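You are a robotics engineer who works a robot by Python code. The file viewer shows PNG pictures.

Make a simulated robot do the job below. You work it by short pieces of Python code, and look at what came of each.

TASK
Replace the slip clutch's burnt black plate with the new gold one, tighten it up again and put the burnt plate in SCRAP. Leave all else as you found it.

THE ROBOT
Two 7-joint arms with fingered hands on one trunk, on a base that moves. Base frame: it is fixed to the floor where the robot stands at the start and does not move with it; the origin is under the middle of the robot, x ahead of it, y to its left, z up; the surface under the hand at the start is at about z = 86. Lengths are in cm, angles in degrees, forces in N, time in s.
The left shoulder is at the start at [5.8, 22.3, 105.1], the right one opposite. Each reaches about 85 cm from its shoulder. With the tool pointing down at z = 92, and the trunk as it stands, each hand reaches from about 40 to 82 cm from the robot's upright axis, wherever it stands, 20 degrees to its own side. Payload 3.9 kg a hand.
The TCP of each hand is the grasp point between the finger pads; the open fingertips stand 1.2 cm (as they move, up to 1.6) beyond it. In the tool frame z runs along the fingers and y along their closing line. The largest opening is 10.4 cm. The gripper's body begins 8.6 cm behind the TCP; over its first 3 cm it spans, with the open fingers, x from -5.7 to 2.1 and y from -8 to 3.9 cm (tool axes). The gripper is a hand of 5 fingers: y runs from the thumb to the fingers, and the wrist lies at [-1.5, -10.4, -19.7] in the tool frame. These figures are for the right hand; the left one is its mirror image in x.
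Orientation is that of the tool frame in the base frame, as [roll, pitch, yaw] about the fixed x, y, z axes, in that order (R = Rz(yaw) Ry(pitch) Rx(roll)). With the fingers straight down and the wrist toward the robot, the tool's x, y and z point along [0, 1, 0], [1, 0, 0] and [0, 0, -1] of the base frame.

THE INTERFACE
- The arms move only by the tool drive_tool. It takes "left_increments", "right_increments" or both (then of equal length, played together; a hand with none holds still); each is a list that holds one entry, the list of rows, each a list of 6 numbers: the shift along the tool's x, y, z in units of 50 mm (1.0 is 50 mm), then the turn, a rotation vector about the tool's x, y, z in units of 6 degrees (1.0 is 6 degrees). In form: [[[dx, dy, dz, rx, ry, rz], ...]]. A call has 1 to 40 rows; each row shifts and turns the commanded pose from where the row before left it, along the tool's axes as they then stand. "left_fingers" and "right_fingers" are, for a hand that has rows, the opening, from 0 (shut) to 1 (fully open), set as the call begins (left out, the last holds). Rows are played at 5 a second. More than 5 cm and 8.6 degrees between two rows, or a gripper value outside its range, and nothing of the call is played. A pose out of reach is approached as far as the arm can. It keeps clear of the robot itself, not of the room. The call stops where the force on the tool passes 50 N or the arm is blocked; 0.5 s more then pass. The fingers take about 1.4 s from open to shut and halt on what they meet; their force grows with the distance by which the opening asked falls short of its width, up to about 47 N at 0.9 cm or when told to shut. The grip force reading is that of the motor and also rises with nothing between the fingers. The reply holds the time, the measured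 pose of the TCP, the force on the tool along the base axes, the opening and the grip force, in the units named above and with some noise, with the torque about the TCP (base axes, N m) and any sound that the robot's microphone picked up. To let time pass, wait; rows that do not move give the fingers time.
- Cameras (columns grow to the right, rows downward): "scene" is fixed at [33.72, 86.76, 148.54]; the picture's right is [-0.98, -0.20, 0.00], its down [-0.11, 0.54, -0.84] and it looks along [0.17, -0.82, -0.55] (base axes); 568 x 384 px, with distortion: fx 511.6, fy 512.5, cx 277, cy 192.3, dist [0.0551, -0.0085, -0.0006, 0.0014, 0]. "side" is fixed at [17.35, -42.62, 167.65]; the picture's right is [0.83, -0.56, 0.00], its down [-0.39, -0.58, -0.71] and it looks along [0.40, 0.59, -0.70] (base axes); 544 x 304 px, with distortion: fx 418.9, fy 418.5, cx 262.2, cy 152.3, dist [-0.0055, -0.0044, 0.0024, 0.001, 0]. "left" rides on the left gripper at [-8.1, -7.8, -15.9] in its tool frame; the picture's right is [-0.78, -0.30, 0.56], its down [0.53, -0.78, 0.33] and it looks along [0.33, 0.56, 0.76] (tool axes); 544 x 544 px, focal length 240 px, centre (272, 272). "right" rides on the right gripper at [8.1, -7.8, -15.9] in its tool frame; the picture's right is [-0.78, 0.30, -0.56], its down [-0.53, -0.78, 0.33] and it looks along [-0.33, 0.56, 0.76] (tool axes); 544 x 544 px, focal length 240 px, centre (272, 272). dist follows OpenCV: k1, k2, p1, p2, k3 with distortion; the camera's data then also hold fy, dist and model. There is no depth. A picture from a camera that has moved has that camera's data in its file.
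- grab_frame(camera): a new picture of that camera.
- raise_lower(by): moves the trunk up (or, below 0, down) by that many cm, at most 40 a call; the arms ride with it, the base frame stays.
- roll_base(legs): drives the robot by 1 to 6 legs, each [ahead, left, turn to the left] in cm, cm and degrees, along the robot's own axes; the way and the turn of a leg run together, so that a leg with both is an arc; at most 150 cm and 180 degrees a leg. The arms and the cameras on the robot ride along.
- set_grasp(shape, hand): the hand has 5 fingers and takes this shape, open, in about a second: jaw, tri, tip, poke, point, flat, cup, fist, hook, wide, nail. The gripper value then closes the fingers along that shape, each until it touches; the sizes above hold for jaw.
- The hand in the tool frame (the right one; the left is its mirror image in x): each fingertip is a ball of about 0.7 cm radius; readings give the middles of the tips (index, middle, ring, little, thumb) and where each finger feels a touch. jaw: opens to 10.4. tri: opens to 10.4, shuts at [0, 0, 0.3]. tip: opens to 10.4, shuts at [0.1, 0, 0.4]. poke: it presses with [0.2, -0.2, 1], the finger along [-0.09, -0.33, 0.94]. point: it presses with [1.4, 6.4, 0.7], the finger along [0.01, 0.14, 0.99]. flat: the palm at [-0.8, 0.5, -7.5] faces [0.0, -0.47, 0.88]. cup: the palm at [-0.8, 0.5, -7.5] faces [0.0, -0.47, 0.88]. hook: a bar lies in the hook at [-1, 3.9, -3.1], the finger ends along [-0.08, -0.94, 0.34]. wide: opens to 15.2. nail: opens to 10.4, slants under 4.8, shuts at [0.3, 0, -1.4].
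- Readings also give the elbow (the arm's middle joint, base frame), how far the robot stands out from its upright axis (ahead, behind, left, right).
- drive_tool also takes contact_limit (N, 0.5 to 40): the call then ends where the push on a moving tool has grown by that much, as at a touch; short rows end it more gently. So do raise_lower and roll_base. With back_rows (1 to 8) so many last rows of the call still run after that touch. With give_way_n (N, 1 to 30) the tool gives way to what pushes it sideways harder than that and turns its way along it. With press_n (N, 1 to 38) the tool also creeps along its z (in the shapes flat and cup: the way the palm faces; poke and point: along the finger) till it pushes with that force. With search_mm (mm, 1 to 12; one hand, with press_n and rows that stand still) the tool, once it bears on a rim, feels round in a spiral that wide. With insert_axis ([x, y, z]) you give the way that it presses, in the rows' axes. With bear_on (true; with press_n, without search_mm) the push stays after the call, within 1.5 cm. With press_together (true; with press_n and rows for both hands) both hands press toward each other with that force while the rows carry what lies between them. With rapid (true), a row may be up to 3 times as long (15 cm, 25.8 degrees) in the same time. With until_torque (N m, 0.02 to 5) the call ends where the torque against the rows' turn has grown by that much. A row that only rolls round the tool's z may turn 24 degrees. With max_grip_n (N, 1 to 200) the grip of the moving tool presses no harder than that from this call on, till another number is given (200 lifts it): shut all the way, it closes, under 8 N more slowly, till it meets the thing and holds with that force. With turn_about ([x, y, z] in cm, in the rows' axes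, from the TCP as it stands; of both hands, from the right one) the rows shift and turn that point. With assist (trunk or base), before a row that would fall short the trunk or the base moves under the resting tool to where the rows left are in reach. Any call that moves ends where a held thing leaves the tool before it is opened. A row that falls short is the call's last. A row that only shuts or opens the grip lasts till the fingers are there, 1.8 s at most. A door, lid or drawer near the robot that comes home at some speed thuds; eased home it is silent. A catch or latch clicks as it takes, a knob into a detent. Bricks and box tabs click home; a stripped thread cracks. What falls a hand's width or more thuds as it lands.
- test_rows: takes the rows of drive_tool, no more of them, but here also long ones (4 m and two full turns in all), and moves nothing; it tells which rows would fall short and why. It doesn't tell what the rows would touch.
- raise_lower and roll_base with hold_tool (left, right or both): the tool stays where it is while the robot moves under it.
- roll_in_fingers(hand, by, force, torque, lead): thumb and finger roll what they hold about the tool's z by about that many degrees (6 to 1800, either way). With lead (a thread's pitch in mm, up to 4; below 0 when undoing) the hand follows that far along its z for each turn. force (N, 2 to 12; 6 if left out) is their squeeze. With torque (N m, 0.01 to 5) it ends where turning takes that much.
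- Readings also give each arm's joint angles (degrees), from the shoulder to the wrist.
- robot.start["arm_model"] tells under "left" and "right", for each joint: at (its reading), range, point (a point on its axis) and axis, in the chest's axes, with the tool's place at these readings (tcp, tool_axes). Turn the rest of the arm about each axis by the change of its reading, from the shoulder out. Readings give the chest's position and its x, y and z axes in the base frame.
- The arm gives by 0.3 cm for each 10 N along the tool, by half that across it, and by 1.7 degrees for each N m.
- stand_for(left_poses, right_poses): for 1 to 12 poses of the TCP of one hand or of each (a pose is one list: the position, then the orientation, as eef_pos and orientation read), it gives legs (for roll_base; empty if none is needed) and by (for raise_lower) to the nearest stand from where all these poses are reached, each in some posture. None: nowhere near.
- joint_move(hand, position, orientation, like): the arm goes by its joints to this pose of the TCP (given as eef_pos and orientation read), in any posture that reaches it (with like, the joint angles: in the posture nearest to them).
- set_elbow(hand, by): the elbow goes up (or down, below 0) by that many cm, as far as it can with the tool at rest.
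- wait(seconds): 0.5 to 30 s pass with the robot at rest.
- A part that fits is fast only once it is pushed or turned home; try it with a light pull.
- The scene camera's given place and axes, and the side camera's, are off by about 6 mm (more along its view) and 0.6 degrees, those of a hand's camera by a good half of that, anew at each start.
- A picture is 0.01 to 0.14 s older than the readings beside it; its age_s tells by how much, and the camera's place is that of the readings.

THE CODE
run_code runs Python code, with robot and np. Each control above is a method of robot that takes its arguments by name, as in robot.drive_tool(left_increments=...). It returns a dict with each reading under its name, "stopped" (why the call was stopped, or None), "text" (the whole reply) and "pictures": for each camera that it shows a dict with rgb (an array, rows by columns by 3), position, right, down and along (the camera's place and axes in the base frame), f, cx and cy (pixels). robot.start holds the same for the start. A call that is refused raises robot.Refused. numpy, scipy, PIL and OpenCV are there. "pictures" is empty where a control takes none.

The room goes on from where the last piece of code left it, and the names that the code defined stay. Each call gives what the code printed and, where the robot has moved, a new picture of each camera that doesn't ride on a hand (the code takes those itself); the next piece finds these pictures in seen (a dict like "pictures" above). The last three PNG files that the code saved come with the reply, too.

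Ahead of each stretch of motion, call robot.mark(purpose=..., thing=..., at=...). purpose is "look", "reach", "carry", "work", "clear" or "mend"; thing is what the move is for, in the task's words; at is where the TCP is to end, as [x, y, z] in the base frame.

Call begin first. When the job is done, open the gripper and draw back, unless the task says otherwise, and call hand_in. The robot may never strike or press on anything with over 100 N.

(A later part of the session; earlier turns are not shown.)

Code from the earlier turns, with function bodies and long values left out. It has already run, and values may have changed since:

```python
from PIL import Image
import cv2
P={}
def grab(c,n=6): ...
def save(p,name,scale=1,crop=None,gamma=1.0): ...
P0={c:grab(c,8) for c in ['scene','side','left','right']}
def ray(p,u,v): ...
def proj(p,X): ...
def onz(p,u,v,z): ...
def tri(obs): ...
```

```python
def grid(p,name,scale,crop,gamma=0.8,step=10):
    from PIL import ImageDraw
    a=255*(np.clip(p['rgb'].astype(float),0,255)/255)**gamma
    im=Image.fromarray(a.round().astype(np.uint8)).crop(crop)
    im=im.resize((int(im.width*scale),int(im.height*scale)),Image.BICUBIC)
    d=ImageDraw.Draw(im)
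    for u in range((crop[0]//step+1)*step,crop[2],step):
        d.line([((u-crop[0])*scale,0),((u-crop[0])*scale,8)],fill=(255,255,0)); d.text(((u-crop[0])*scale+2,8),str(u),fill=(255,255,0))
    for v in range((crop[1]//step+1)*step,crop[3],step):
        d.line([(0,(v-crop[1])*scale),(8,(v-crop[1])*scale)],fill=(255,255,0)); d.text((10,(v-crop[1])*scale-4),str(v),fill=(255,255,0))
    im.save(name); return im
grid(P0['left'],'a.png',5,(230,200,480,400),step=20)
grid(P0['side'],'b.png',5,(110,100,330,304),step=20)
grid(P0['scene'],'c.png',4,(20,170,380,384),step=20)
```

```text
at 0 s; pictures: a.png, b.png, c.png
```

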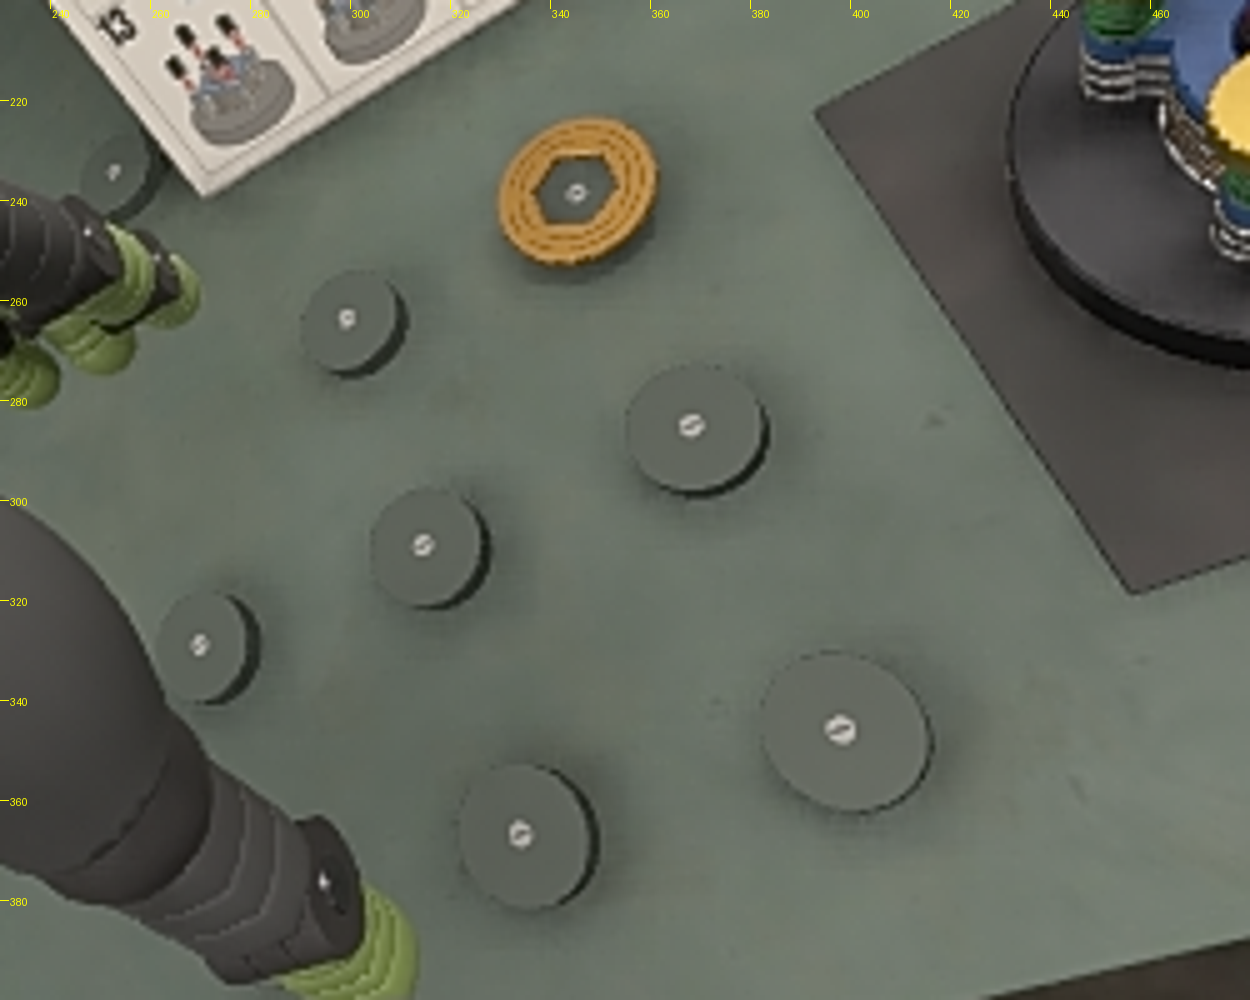

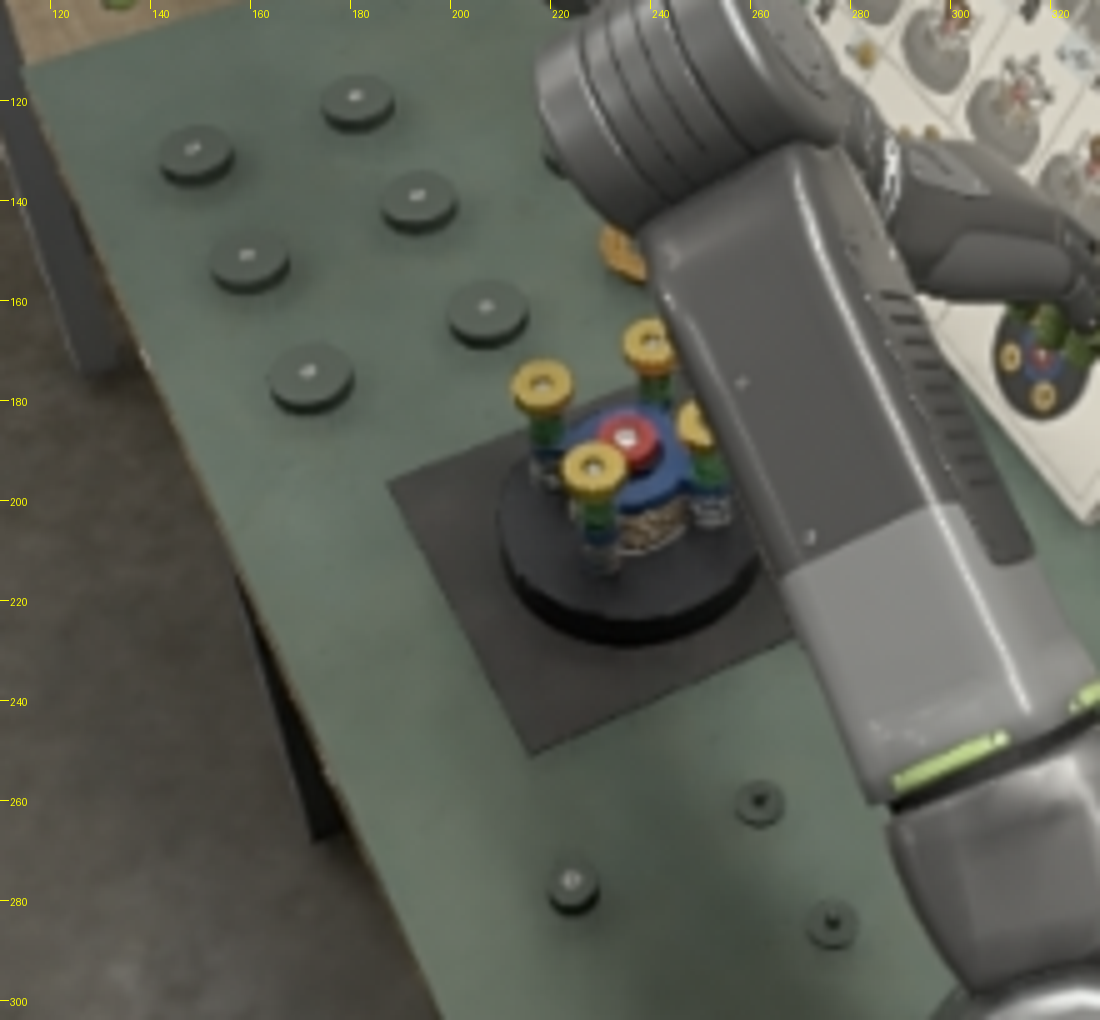

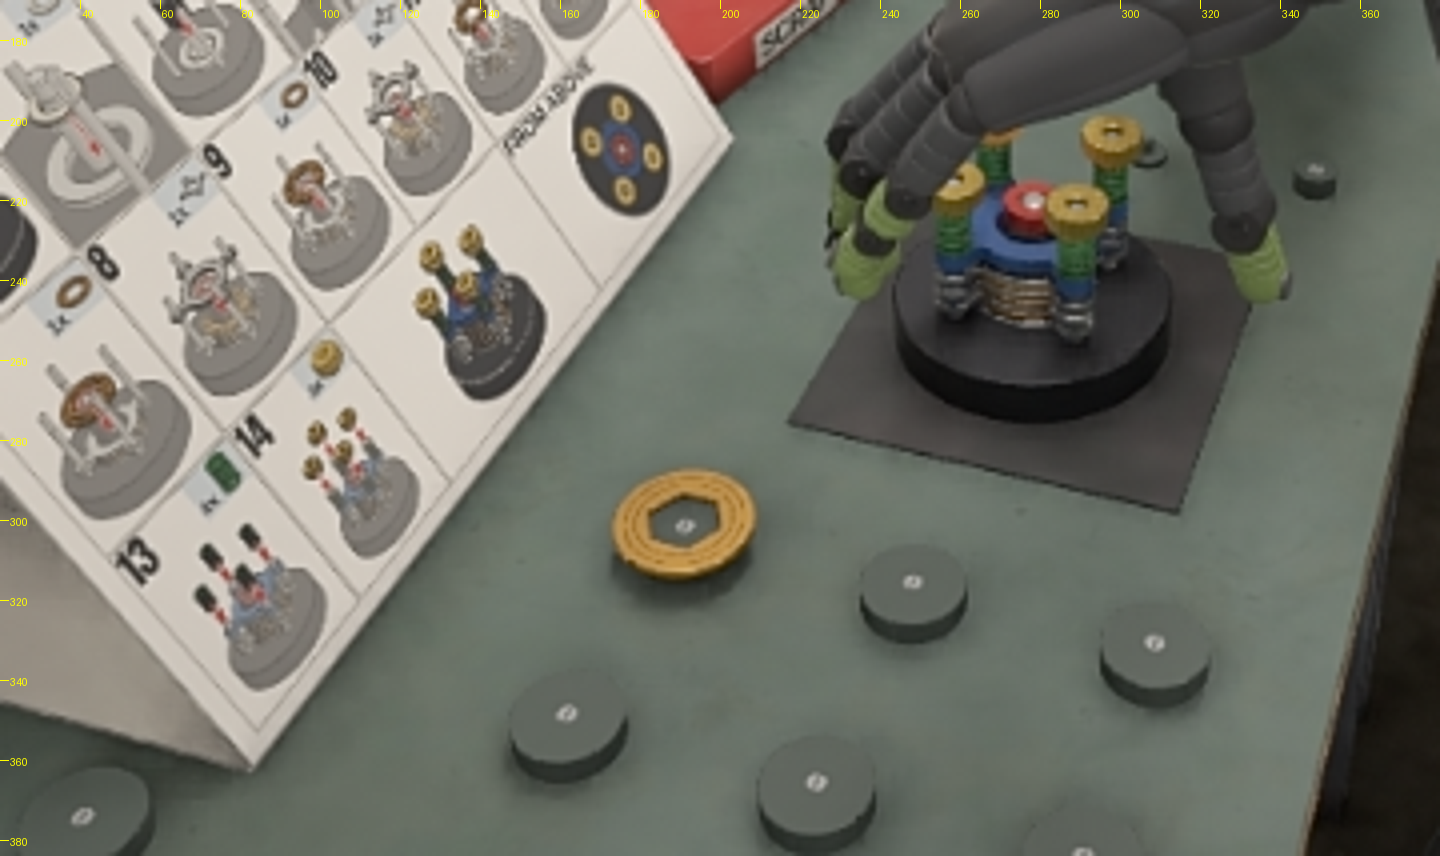

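```python
from scipy.optimize import least_squares
from scipy.spatial.transform import Rotation as Rot
OBS=[]  # (camname, pic, pointname, u, v, sigma)
def add(c,p,d,s=0.4):
    for k,(u,v) in d.items(): OBS.append((c,p,k,u,v,s))
add('left',P0['left'],dict(gold=(345.2,238.4),pfar=(299.4,263.6),pm1=(368.2,285.0),pm2=(314.6,309.0),pm3=(269.8,329.0),pn1=(398.0,346.0),pn2=(334.0,366.8),pbeh=(252.8,234.4),mpp=(393.0,222.2),mmp=(456.8,319.0),bl=(271.0,239.4),A=(455.6,186.5),B=(513.1,155.6),D=(488.25,221.0),O=(497.5,200.0),br=(474.9,110.4)))
add('side',P0['side'],dict(pm1=(207.2,161.6),pm2=(193.6,139.2),pm3=(181.0,119.2),pn1=(171.6,174.4),pn2=(159.4,151.0),mmp=(187.6,196.8),mmm=(216.4,251.2),sp=(224.4,276.0),D=(218.6,177.2),C=(228.6,193.8),A=(240.5,168.8),O=(235.2,187.6),br=(327,204.4)))
add('scene',P0['scene'],dict(gold=(191.25,301.5),pfar=(161.75,348.25),pm1=(248.0,315.5),pm2=(224.0,365.5),pn1=(308.5,330.5),pbeh=(40.75,374.25),mpp=(217.0,275.75),mmp=(314.75,298.5),bl=(82.5,362.75),br=(203.5,204.75),sp=(348.75,213.25),O=(278.4,220.0),D=(289.1,221.6),C=(298.2,203.5)))
add('right',P0['right'],dict(A=(42.5,267.5),B=(99.5,301.75),C=(47.75,353.75),O=(49.0,314.25),mpp=(47.25,233.25),mmm=(61.5,443.0),sp=(114.5,481.25),br=(209.75,262.0)))
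CAMS=['scene','side','left','right']
CAL={c:np.zeros(6) for c in CAMS}
def corr(c,p,x=None):
    x=CAL[c] if x is None else x
    R=np.stack([p['right'],p['down'],p['along']],1)
    U,_,Vt=np.linalg.svd(R);R=U@Vt
    q=dict(p); q['position']=np.array(p['position'])+R@x[:3]
    R2=R@Rot.from_rotvec(np.radians(x[3:])).as_matrix()
    q['right'],q['down'],q['along']=R2.T
    return q
PT={}
def bundle(extra=None,verbose=True):
    names=sorted({o[2] for o in OBS})
    names=[n for n in names if sum(o[2]==n for o in OBS)>=2]
    X0=[PT[n] if n in PT else tri([(corr(o[0],o[1]),o[3],o[4]) for o in OBS if o[2]==n])[0] for n in names]
    pics={}
    for o in OBS:
        if o[2] in names: pics.setdefault(id(o[1]),(o[0],o[1],[]))[2].append(o)
    pl=list(pics.values())
    hp=[i for i,q in enumerate(pl) if q[0] in('left','right')]
    def f(x,det=False):
        cal={c:x[6*i:6*i+6] for i,c in enumerate(CAMS)}
        pts={n:x[24+3*i:27+3*i] for i,n in enumerate(names)}
        jit=x[24+3*len(names):].reshape(-1,6)
        r=[];D=[]
        for i,(c,p,os_) in enumerate(pl):
            q=corr(c,p,cal[c]+(jit[hp.index(i)] if i in hp else 0))
            uv=proj(q,np.array([pts[o[2]] for o in os_]))
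            e=uv-np.array([[o[3],o[4]] for o in os_])
            r.append((e/np.array([o[5] for o in os_])[:,None]).ravel())
            D.append((c,{o[2]:np.round(ee,1).tolist() for o,ee in zip(os_,e)}))
        for c in CAMS:
            s=[.4,.4,.7,.4,.4,.4] if c in('scene','side') else [.2,.2,.3,.25,.25,.25]
            r.append(cal[c]/s)
        r.append((jit/np.array([.03,.03,.03,.06,.06,.06])).ravel())
        if extra: r.append(np.ravel(extra(pts,cal)))
        return (cal,pts,D) if det else np.concatenate(r)
    x0=np.concatenate([CAL[c] for c in CAMS]+X0+[np.zeros(6*len(hp))])
    s=least_squares(f,x0,loss='soft_l1',f_scale=2)
    cal,pts,D=f(s.x,True)
    CAL.update(cal);PT.update(pts)
    if verbose:
        for c in CAMS: print(c,np.round(cal[c],2))
        for n in names: print(n,np.round(pts[n],2))
        for d in D: print(d)
    return s
def ex(pts,cal):
    r=[]
    for g in (['pm1','pm2','pm3','pn1','pn2','pfar','pbeh','gold'],['A','B','C','D'],['mpp','mmp','mmm']):
        z=np.array([pts[n][2] for n in g]); r+=list((z-z.mean())/0.03)
    return r
s=bundle(ex)
for a,b in ['AB','BC','CD','DA','AC','BD']: print(a,b,np.linalg.norm(PT[a]-PT[b]), np.degrees(np.arctan2(*(PT[a]-PT[b])[1::-1])))
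```

```text
scene [ 0.24 -0.22  0.05  0.04 -0.03 -0.36]
side [ 0.22  0.07 -0.02 -0.04  0.2   0.21]
left [ 0.01  0.08 -0.25 -0.08  0.1  -0.  ]
right [-0.07 -0.13  0.26  0.01  0.16  0.35]
A [51.19 15.95 96.08]
B [50.63 10.34 96.09]
C [45.01 10.91 96.09]
D [45.6  16.54 96.08]
O [48.1  13.42 93.76]
bl [71.25 43.56 86.06]
br [66.82  1.72 86.44]
gold [59.47 29.64 87.04]
mmm [37.95  5.72 85.95]
mmp [39.72 23.54 85.95]
mpp [57.58 21.72 85.96]
pbeh [75.35 47.12 87.04]
pfar [60.5  39.58 87.04]
pm1 [49.51 30.67 87.04]
pm2 [50.53 40.64 87.04]
pm3 [51.56 50.62 87.04]
pn1 [39.53 31.73 87.04]
pn2 [40.55 41.67 87.04]
sp [36.18 -1.15 86.92]
('left', {'gold': [0.1, 0.0], 'pfar': [0.0, -0.0], 'pm1': [0.0, -0.0], 'pm2': [-0.0, -0.0], 'pm3': [-0.0, 0.1], 'pn1': [-0.0, -0.1], 'pn2': [0.0, 0.1], 'pbeh': [-0.1, 0.1], 'mpp': [-0.2, 0.1], 'mmp': [-0.1, 0.0], 'bl': [0.1, 0.1], 'A': [0.1, -0.0], 'B': [-0.1, 0.0], 'D': [-0.0, -0.1], 'O': [0.1, 0.0], 'br': [0.1, -0.1]})
('side', {'pm1': [0.1, -0.2], 'pm2': [-0.1, 0.0], 'pm3': [0.1, 0.1], 'pn1': [0.1, -0.0], 'pn2': [0.1, -0.1], 'mmp': [-0.4, 0.1], 'mmm': [-0.2, 0.1], 'sp': [0.4, 0.2], 'D': [-0.1, -0.1], 'C': [0.2, -0.1], 'A': [-0.1, -0.1], 'O': [0.1, -0.0], 'br': [-0.3, 0.1]})
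('scene', {'gold': [-0.1, 0.0], 'pfar': [-0.0, 0.0], 'pm1': [0.1, 0.0], 'pm2': [-0.0, -0.1], 'pn1': [0.2, 0.1], 'pbeh': [-0.0, -0.1], 'mpp': [-0.0, 0.1], 'mmp': [-0.1, -0.3], 'bl': [-0.1, -0.1], 'br': [-0.2, 0.2], 'sp': [0.0, -0.2], 'O': [0.1, 0.1], 'D': [0.1, -0.0], 'C': [-0.1, 0.3]})
('right', {'A': [-0.0, -0.1], 'B': [0.1, 0.1], 'C': [-0.0, 0.1], 'O': [0.0, -0.1], 'mpp': [0.1, 0.2], 'mmm': [0.0, -0.1], 'sp': [-0.2, -0.0], 'br': [0.1, -0.2]})
A B 5.642178813511245 84.27511732268219
B C 5.650286002078866 -5.814723576636894
C D 5.657587549494687 -96.00543474205357
D A 5.622627858237858 174.02858120779922
A C 7.978720953503611 39.18897010955282
B D 7.982552731001508 -50.947133583183906
at 0 s; pictures: none, as the robot has not moved
```

```python
from PIL import ImageDraw
def circ(c,r,z,n=72):
    t=np.linspace(0,2*np.pi,n+1)
    return np.stack([c[0]+r*np.cos(t),c[1]+r*np.sin(t),np.full(n+1,z)],1)
def over(c,p,name,scale,crop,curves,gamma=0.7,step=10):
    im=grid(p,name,scale,crop,gamma,step)
    d=ImageDraw.Draw(im); q=corr(c,p)
    for X,col in curves:
        X=np.atleast_2d(X)
        uv=(proj(q,X)-crop[:2])*scale
        if len(uv)==1: u,v=uv[0]; d.ellipse([u-3,v-3,u+3,v+3],outline=col)
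        else: d.line([tuple(a) for a in uv],fill=col,width=1)
    im.save(name)
O=np.mean([PT[k] for k in 'ABCD'],0)
cv=[]
for k in 'ABCD':
    cv+=[(circ(PT[k],1.4,96.35),'red'),(circ(PT[k],1.4,95.55),'red'),(circ(PT[k],0.8,91.9),'cyan')]
cv+=[(circ(O,2.75,91.9),'yellow'),(circ(O,7,88.4),'white'),(circ(O,7,86),'white'),(circ(O,1.2,93.5),'white'),(circ(O,1.5,91.9),'yellow')]
over('left',P0['left'],'a.png',8,(414,135,544,285),cv)
over('scene',P0['scene'],'b.png',12,(235,190,320,280),cv)
over('right',P0['right'],'c.png',8,(0,245,135,395),cv)
```

```text
at 0 s; pictures: a.png, b.png, c.png
```

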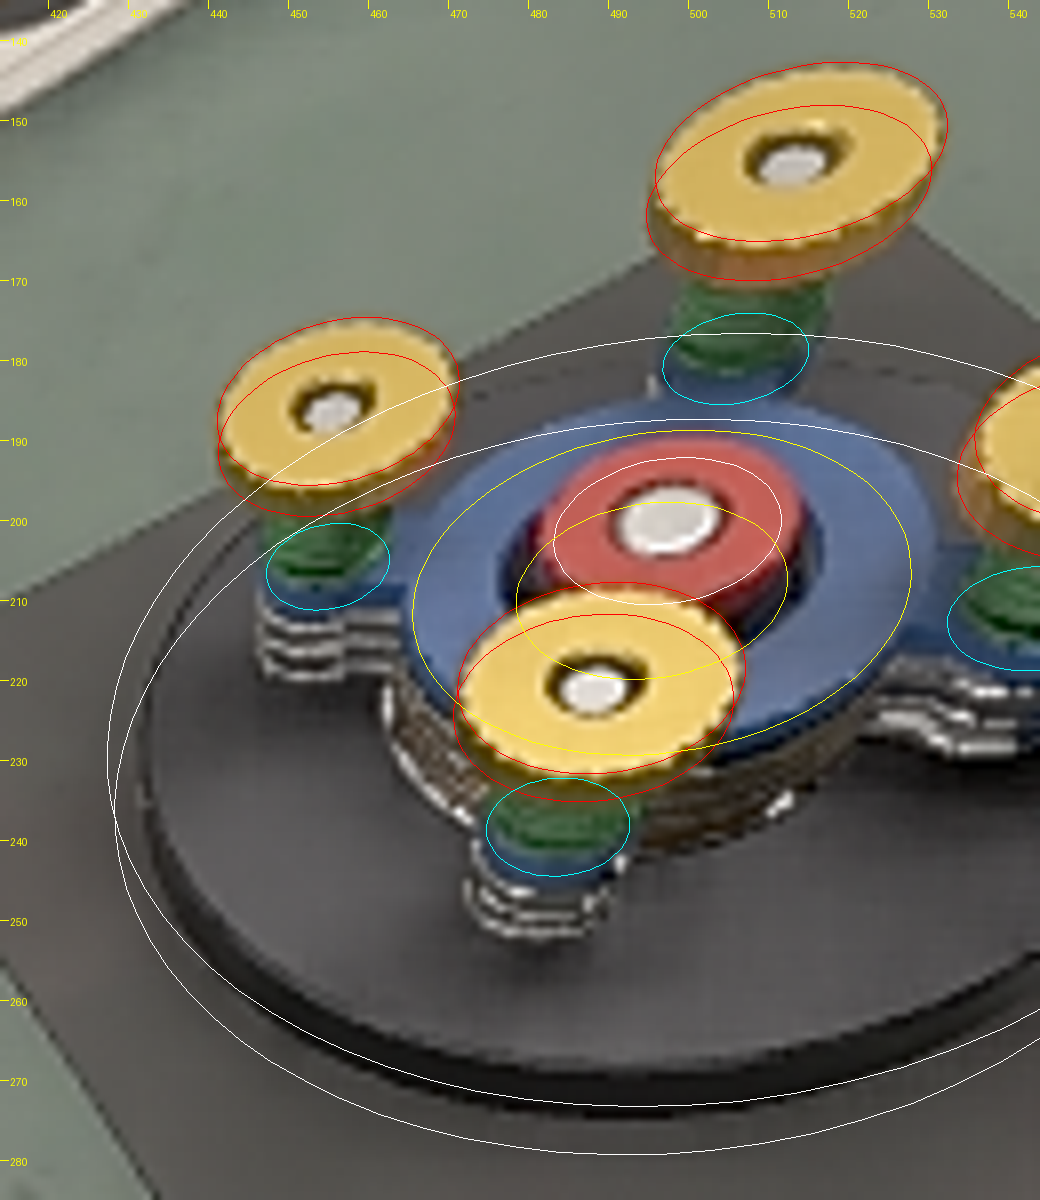

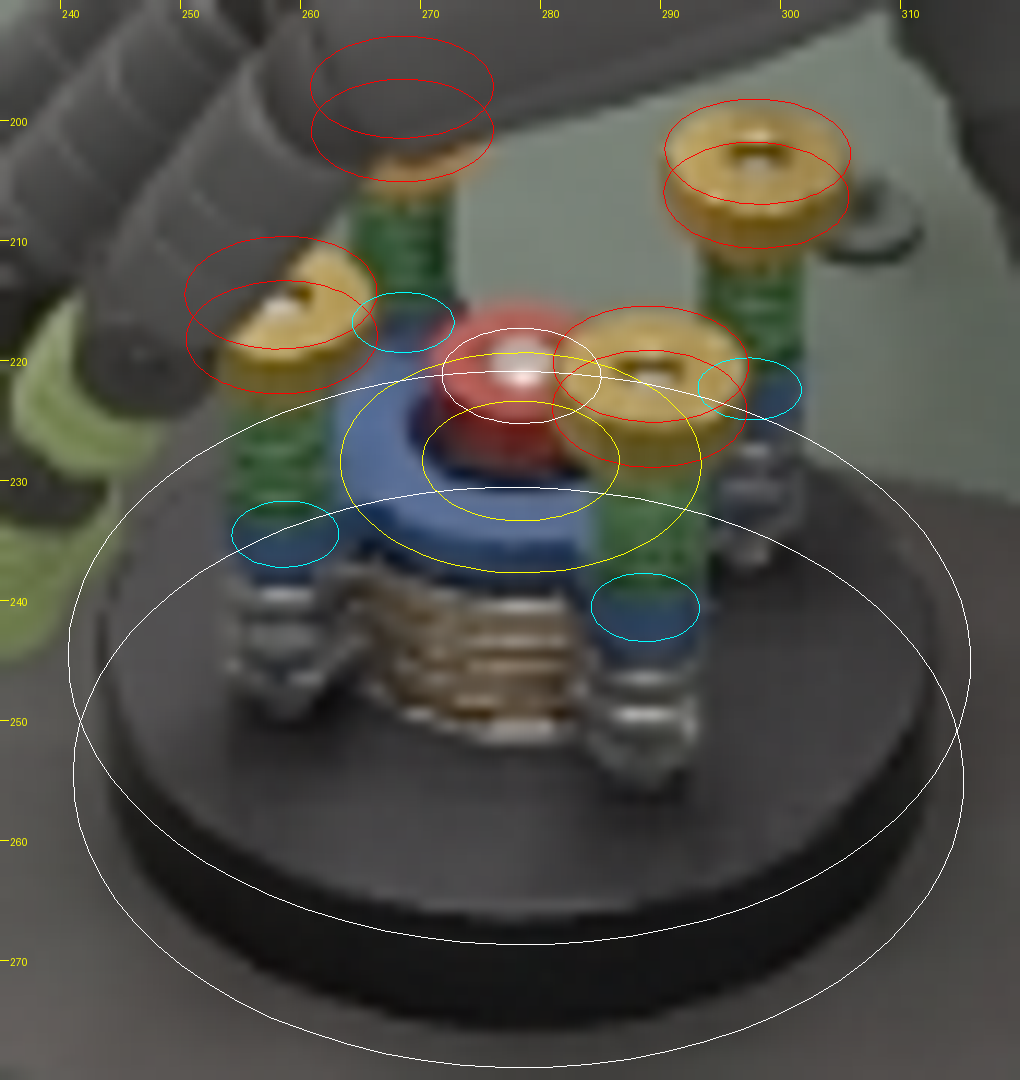

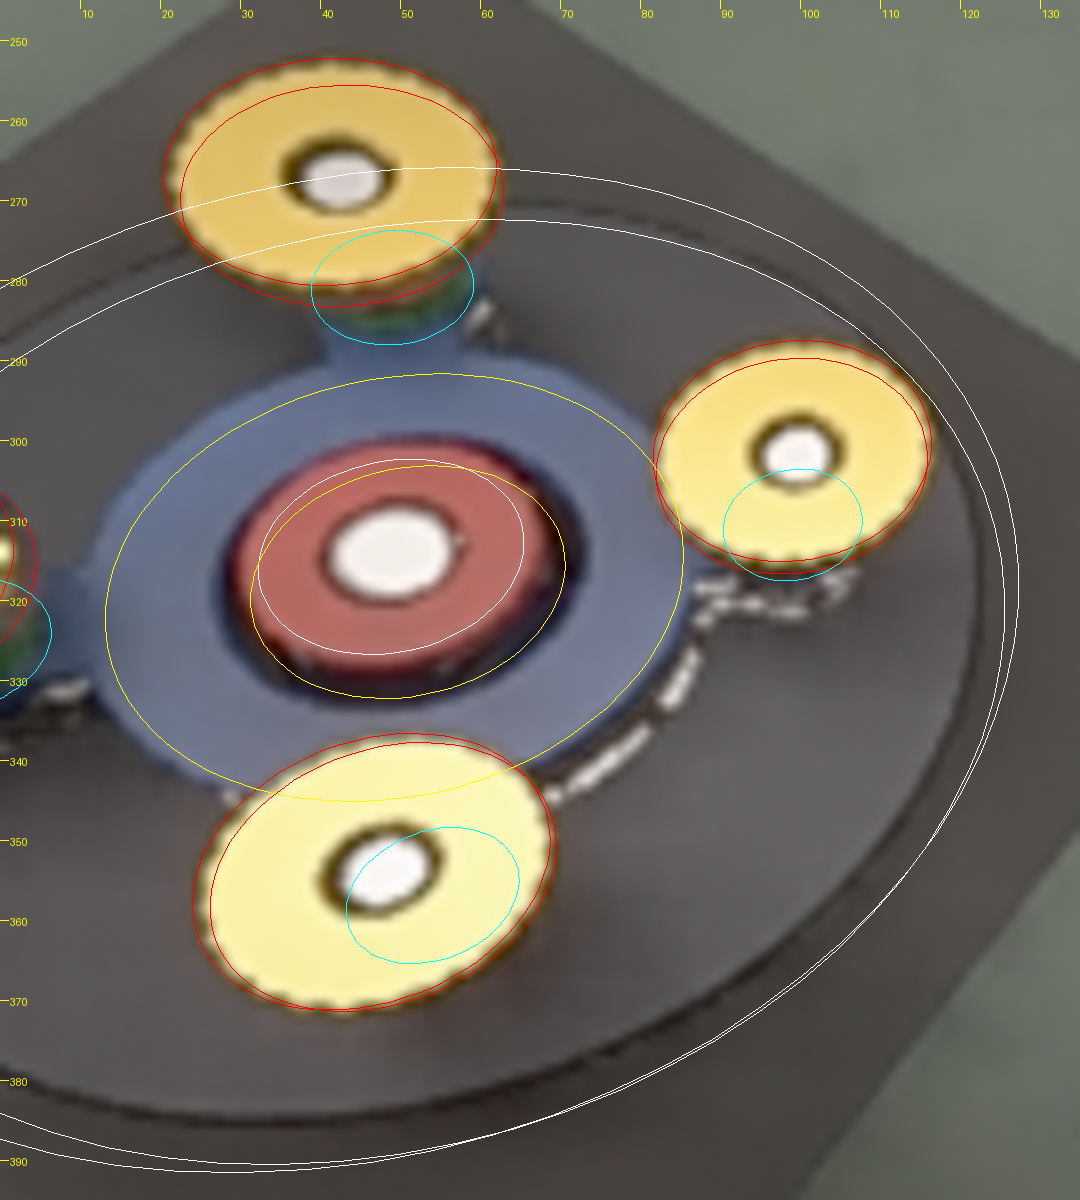

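```python
r=robot.grab_frame(camera='right'); print(r.keys())
import pprint; pprint.pprint(robot.start['arm_model'],width=200)
cv=[]
for k in 'ABCD':
    cv+=[(circ(PT[k],1.4,96.25),'red'),(circ(PT[k],1.4,95.35),'red'),(circ(PT[k],0.8,92.6),'cyan'),(circ(PT[k],0.85,95.05),'cyan')]
cv+=[(circ(O,2.9,92.5),'yellow'),(circ(O,2.9,91.8),'yellow'),(circ(O,6.4,88.4),'white'),(circ(O,6.4,86),'white'),(circ(O,1.35,93.65),'white'),(circ(O,1.7,92.5),'yellow'),(circ(O,2.9,88.9),'magenta')]
over('left',P0['left'],'a.png',8,(414,135,544,285),cv)
over('scene',P0['scene'],'b.png',12,(235,190,320,280),cv)
R_=corr('right',P0['right']);S_=corr('side',P0['side']);C_=corr('scene',P0['scene']);L_=corr('left',P0['left'])
grid(P0['right'],'c.png',9,(145,380,290,475),0.6)
for u,v in [(655/4,225+692/4),(811/4,225+775/4),(952/4,225+849/4),(1080/4,225+917/4)]: print(onz(R_,u,v,86.2))
for u,v in [(110+759/5,100+803/5),(110+832/5,100+924/5)]: print(onz(S_,u,v,86.2))
```

```text
dict_keys(['stopped', 'text', 'taken', 'pictures'])
{'left': {'at': [93.88, 66.28, -28.22, 110.88, 81.7, -115.32, 33.79],
          'axis': [[0.0003, -1.0, -0.0016],
                   [-0.0695, -0.0016, 0.9976],
                   [-0.4011, -0.9156, -0.0294],
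                   [0.8377, -0.3536, -0.4162],
                   [-0.2034, 0.5053, -0.8387],
                   [-0.3806, -0.83, -0.4078],
                   [-0.7285, -0.0025, 0.685]],
          'point': [[3.8, 15.18, 0.06], [3.79, 22.13, 0.07], [7.73, 31.13, 0.36], [17.67, 51.74, 2.86], [20.65, 48.43, 11.68], [24.84, 38.04, 28.92], [28.84, 38.05, 25.15]],
          'range': [[-66.0, 170.0], [-23.0, 147.0], [-147.0, 147.0], [2.0, 144.0], [-164.0, 164.0], [-115.0, 115.0], [-172.0, 172.0]],
          'slides': [False, False, False, False, False, False, False],
          'tcp': [38.47, 36.6, 11.25],
          'tool_axes': [[-0.0005, 1.0, 0.0031], [0.9855, 0.0, 0.1695], [0.1695, 0.0032, -0.9855]]},
 'right': {'at': [114.29, 15.02, -63.95, 90.6, -112.55, 108.73, -113.15],
           'axis': [[0.0003, -1.0, -0.0016],
                    [0.4129, 0.0016, -0.9108],
                    [0.8797, -0.2595, 0.3984],
                    [-0.4745, -0.4255, 0.7706],
                    [0.0213, 0.8696, 0.4932],
                    [-0.6308, 0.3944, -0.6682],
                    [0.7277, 0.002, -0.6859]],
           'point': [[3.8, -15.53, 0.01], [3.81, -22.48, 0.0], [12.45, -25.03, 3.92], [32.69, -29.25, 14.05], [34.65, -21.33, 19.63], [35.09, -3.45, 29.77], [39.09, -3.44, 26.0]],
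           'range': [[-66.0, 170.0], [-23.0, 147.0], [-147.0, 147.0], [2.0, 144.0], [-164.0, 164.0], [-115.0, 115.0], [-172.0, 172.0]],
           'slides': [False, False, False, False, False, False, False],
           'tcp': [48.71, -1.9, 12.09],
           'tool_axes': [[-0.0005, 1.0, 0.0023], [0.9857, 0.0001, 0.1684], [0.1684, 0.0024, -0.9857]]}}
[45.11464269 -2.0620288  86.2       ]
[44.45274012 -8.47516134 86.2       ]
[ 43.81832798 -14.89649273  86.2       ]
[ 43.156683   -21.34982659  86.2       ]
[44.99436788 -2.09773469 86.2       ]
[44.30795008 -8.56322602 86.2       ]
at 0 s; pictures: a.png, b.png, c.png
```

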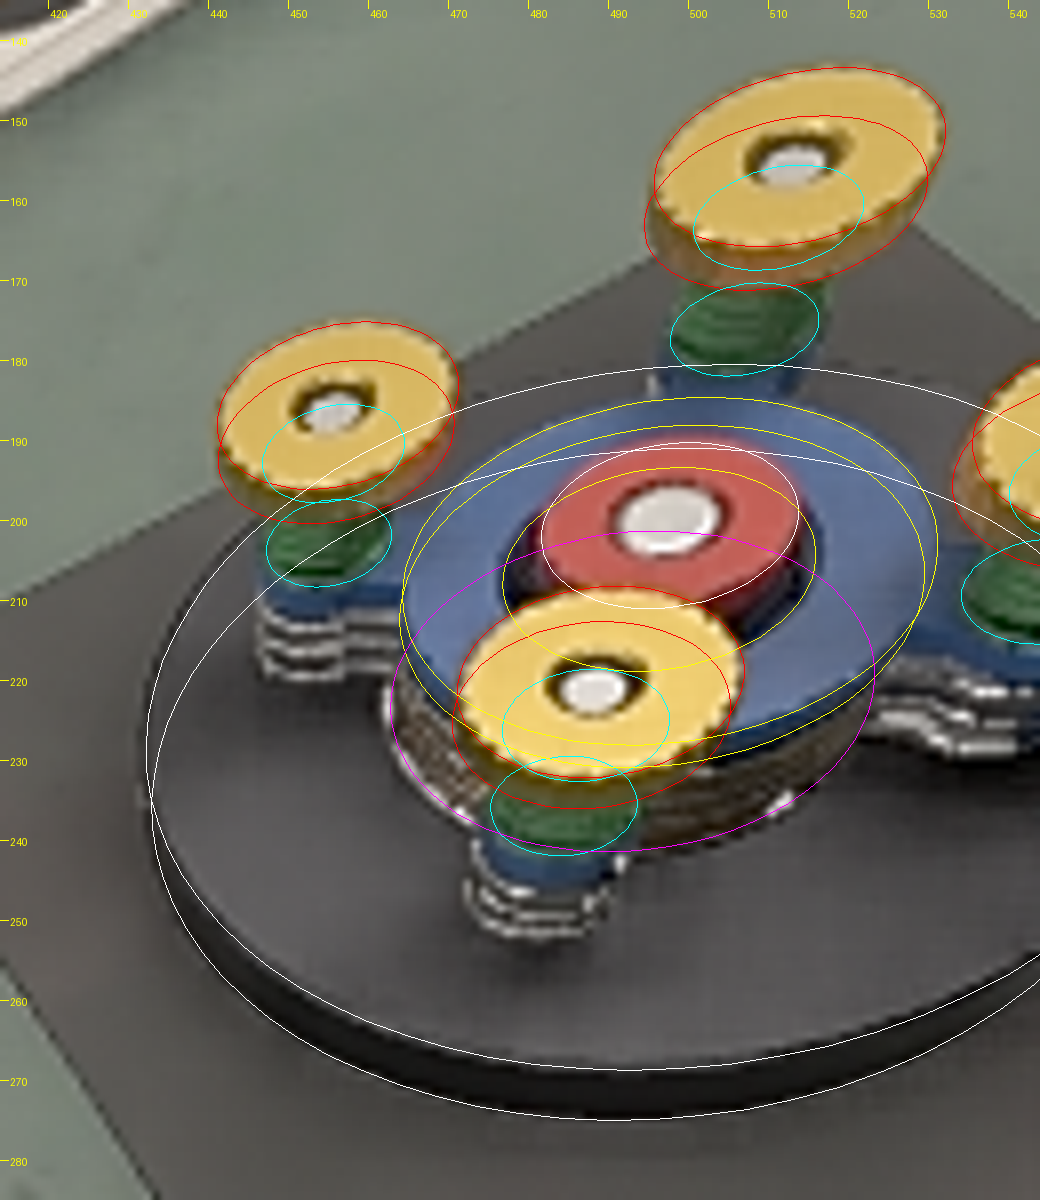

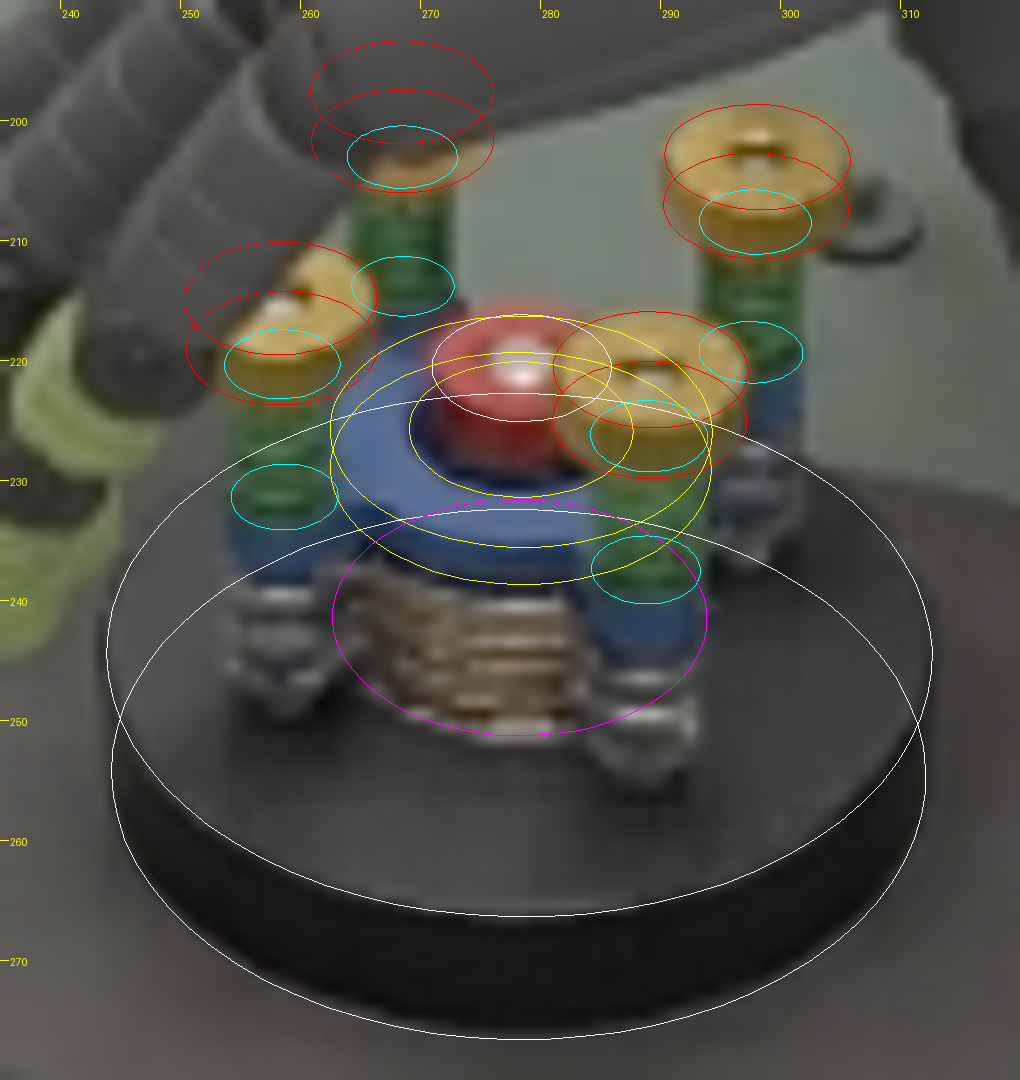

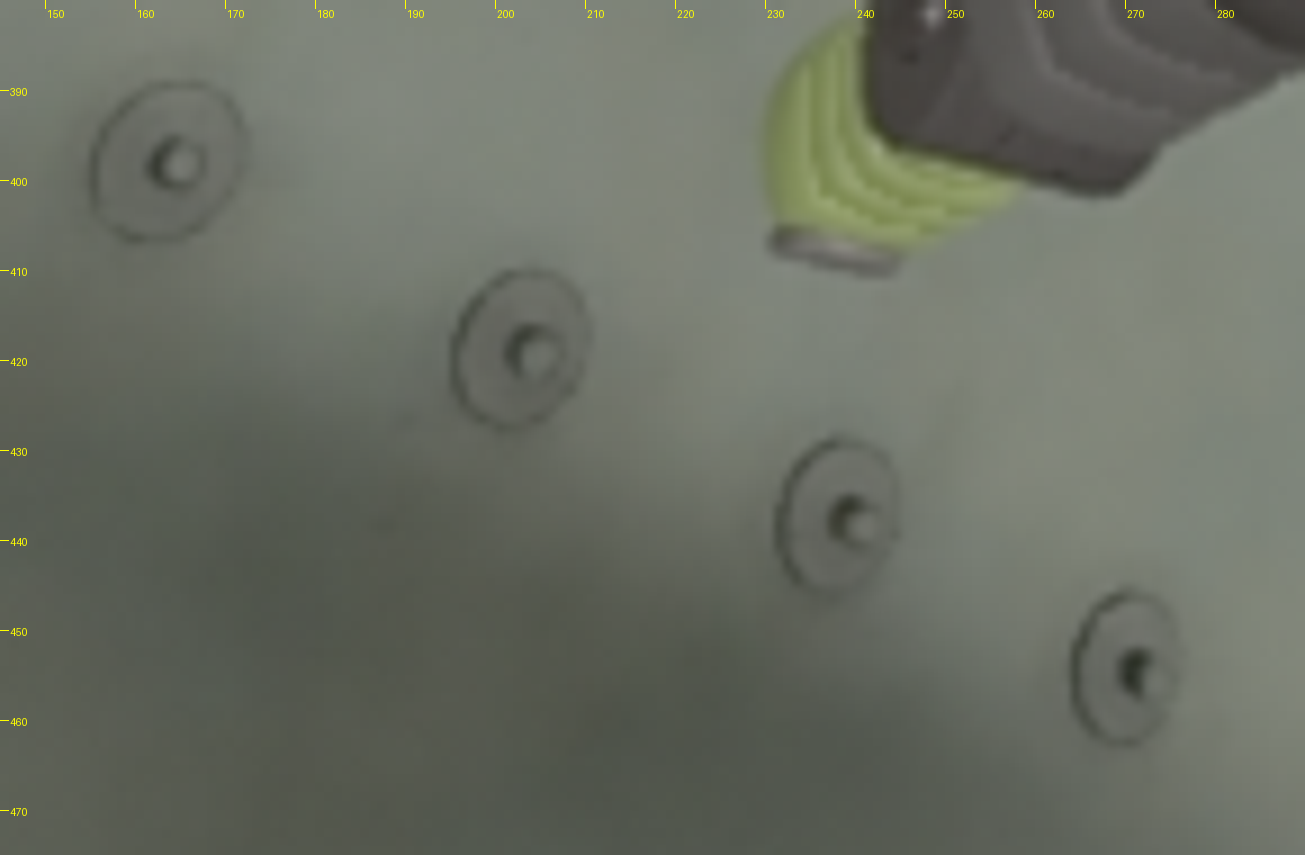

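```python
import time
S=dict(robot.start)
def upd(r,show=True):
    for k,v in r.items():
        if k!='pictures': S[k]=v
    return r
def Rof(o): return Rot.from_euler('xyz',o,degrees=True).as_matrix()
def Rdown(yaw): return Rof([180,0,yaw])
def pose(h): return np.array(S[h+'_eef_pos'],float),Rof(S[h+'_orientation'])
def rows_from(poses,p0,R0):
    rows=[]
    for p,R in poses:
        d=R0.T@(np.array(p)-p0)/5; w=np.degrees(Rot.from_matrix(R0.T@R).as_rotvec())/6
        rows.append([float(x) for x in np.r_[d,w]]); p0,R0=np.array(p,float),R
    return rows
def path(p0,R0,wps,R1=None,vmax=3.0,acc=1.0,rad=3.0,wmax=7.0,rot=(0,1),vend=0.0,n=None):
    """rounded polyline with eased speed; turn spread over the share rot of the way"""
    P=[np.array(p0,float)]+[np.array(w,float) for w in wps]
    R1=R0 if R1 is None else R1
    pts=[P[0]]
    for i in range(1,len(P)-1):
        a,b,c=P[i-1],P[i],P[i+1];la,lc=np.linalg.norm(b-a),np.linalg.norm(c-b)
        ra=min(rad,la*(0.95 if i==1 else .5));rc=min(rad,lc*(0.95 if i==len(P)-2 else .5))
        s=b+(a-b)/max(la,1e-9)*ra;e=b+(c-b)/max(lc,1e-9)*rc
        for t in np.linspace(0,1,12): pts.append((1-t)**2*s+2*t*(1-t)*b+t*t*e)
    pts.append(P[-1]);pts=np.array(pts)
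    s=np.r_[0,np.cumsum(np.linalg.norm(np.diff(pts,axis=0),axis=1))];L=s[-1]
    w=Rot.from_matrix(R0.T@R1).as_rotvec();ang=np.degrees(np.linalg.norm(w))
    N=n or 1
    while True:
        k=np.arange(N); v=np.minimum(np.minimum((k+1)*acc,vend+(N-k-0.4)*acc*0.8),vmax)
        f=np.cumsum(v)/v.sum()
        g=np.clip((f-rot[0])/(rot[1]-rot[0]),0,1)
        if n or (v.sum()>=L and np.max(np.diff(np.r_[0,g]))*ang<=wmax): break
        N+=1
    return [(np.array([np.interp(ff*L,s,pts[:,j]) for j in range(3)]),R0@Rot.from_rotvec(w*gg).as_matrix()) for ff,gg in zip(f,g)]
def brief(h):
    print(h,'t',S['clock'],'pos',S[h+'_eef_pos'],'ori',S[h+'_orientation'],'F',S[h+'_force'],'T',S[h+'_torque'],'gap',S[h+'_finger_gap'],'grip',S[h+'_grasp_force'],'stopped',S['stopped'])
def test(h,wps,yaw,start=None):
    p0,R0=pose(h); ps=[(np.array(w,float),Rdown(y)) for w,y in zip(wps,yaw)]
    return robot.test_rows(**{h+'_increments':[rows_from(ps,p0,R0)]})['text']
for y in (84,105,129):
    print(y,test('right',[[45,10.9,102],[45,10.9,95],[45,10.9,102],[51.2,16,102],[51.2,16,95],[45.6,16.5,102],[45.6,16.5,95],[45.6,16.5,102],[45,-2,100],[45,-2,87],[43.2,-21.3,87],[52,-5,87],[66,-12,95]],[y]*13))
# tray corners
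for u,v in [(780/4,70+285/4),(950/4,70+328/4),(792/4,70+462/4)]: print('scene',onz(C_,u,v,89.5))
for u,v in [(341,200),(388,188),(427,242),(372,260)]: print('side',onz(S_,u,v,89.5))
for u,v in [(228,259),(269,223),(287,319)]: print('right',onz(R_,u,v,89.5))
```

```text
84 every row is in reach
right fingertips at the last pose, as now bent (base frame): [[71.9, -12.1, 94.8], [71.8, -13.8, 94.7], [71.6, -15.5, 95.1], [71.2, -16.9, 97.0], [60.2, -11.4, 94.9]]
105 every row is in reach
right fingertips at the last pose, as now bent (base frame): [[71.5, -10.0, 94.8], [72.0, -11.6, 94.7], [72.4, -13.2, 95.1], [72.6, -14.7, 97.0], [60.3, -13.6, 94.9]]
129 right hand would fall short: row 13 (row 13: joint 7 at its end (1 is at the shoulder); short by 3.3 cm and 0.0 degrees; another posture of the arm reaches the last pose; with assist the robot looks for a place from which the rows are in reach)
right fingertips at the last pose, as now bent (base frame): [[70.2, -7.9, 94.8], [71.3, -9.2, 94.7], [72.4, -10.5, 95.1], [73.2, -11.8, 97.0], [61.4, -15.8, 94.9]]
scene [ 76.04972955 -20.0772307   89.5       ]
scene [ 64.31869395 -17.01636899  89.5       ]
scene [68.64452646 -0.85759395 89.5       ]
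side [68.68823718 -0.82905541 89.5       ]
side [80.75859943 -4.4571926  89.5       ]
side [ 76.34127394 -20.20110957  89.5       ]
side [ 63.19385197 -16.66928265  89.5       ]
right [67.47963738 -0.34703106 89.5       ]
right [80.68189051 -4.48255727 89.5       ]
right [ 63.51317746 -15.35519679  89.5       ]
at 0 s; pictures: scene, side
```

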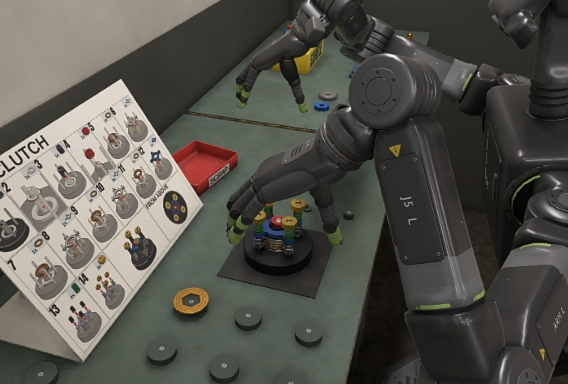

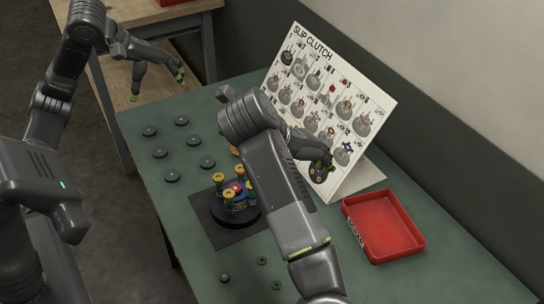

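```python
robot.mark(purpose='reach',thing='first thumb nut of the slip clutch',at=[45.0,10.9,96.2])
r=upd(robot.set_grasp(shape='tip',hand='right')); print(r['text'])
p=grab('right',3); save(p,'a.png',2)
```

```text
clock: 0.9
left_eef_pos: [41.87, 36.95, 110.0]
left_orientation: [-179.9, 0.0, 90.0]
left_force: [-0.7, 0.3, -0.7]
left_torque: [0.03, -0.04, -0.02]
left_finger_gap: 10.36
left_grasp_force: 0.0
left_shape: jaw
left_fingertips: [[-0.56, 5.77, 0.34], [1.07, 5.86, 0.36], [2.8, 5.92, -0.05], [4.32, 5.68, -1.88], [0.05, -5.84, 0.16]]
left_joint angles: [93.9, 66.2, -28.2, 110.9, 81.8, -115.4, 33.9]
left_elbow: [20.04, 52.12, 105.34]
right_eef_pos: [52.17, -1.59, 109.25]
right_orientation: [-179.9, 0.1, 90.0]
right_force: [1.0, 0.0, 0.2]
right_torque: [-0.02, -0.02, -0.01]
right_finger_gap: 10.27
right_grasp_force: 0.0
right_shape: tip
right_fingertips: [[0.04, 5.75, 0.27], [-0.95, -0.43, -4.21], [-2.48, -0.89, -5.05], [-3.67, -0.77, -5.54], [0.01, -5.89, 0.22]]
right_joint angles: [114.3, 15.0, -64.0, 90.5, -112.5, 108.7, -113.2]
right_elbow: [36.61, -29.36, 113.91]
trunk travel left (down, up): [-17.5, 21.6]
robot x, y, heading: [-0.0, 0.05, 0.0]
stands out: [59.0, 42.4, 59.8, 36.1]
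chest position: [2.03, 0.15, 105.73]
chest axes: [[0.9857, -0.0003, -0.1683], [0.0, 1.0, -0.0016], [0.1683, 0.0016, 0.9857]]
at 1 s; pictures: scene, side, a.png
```

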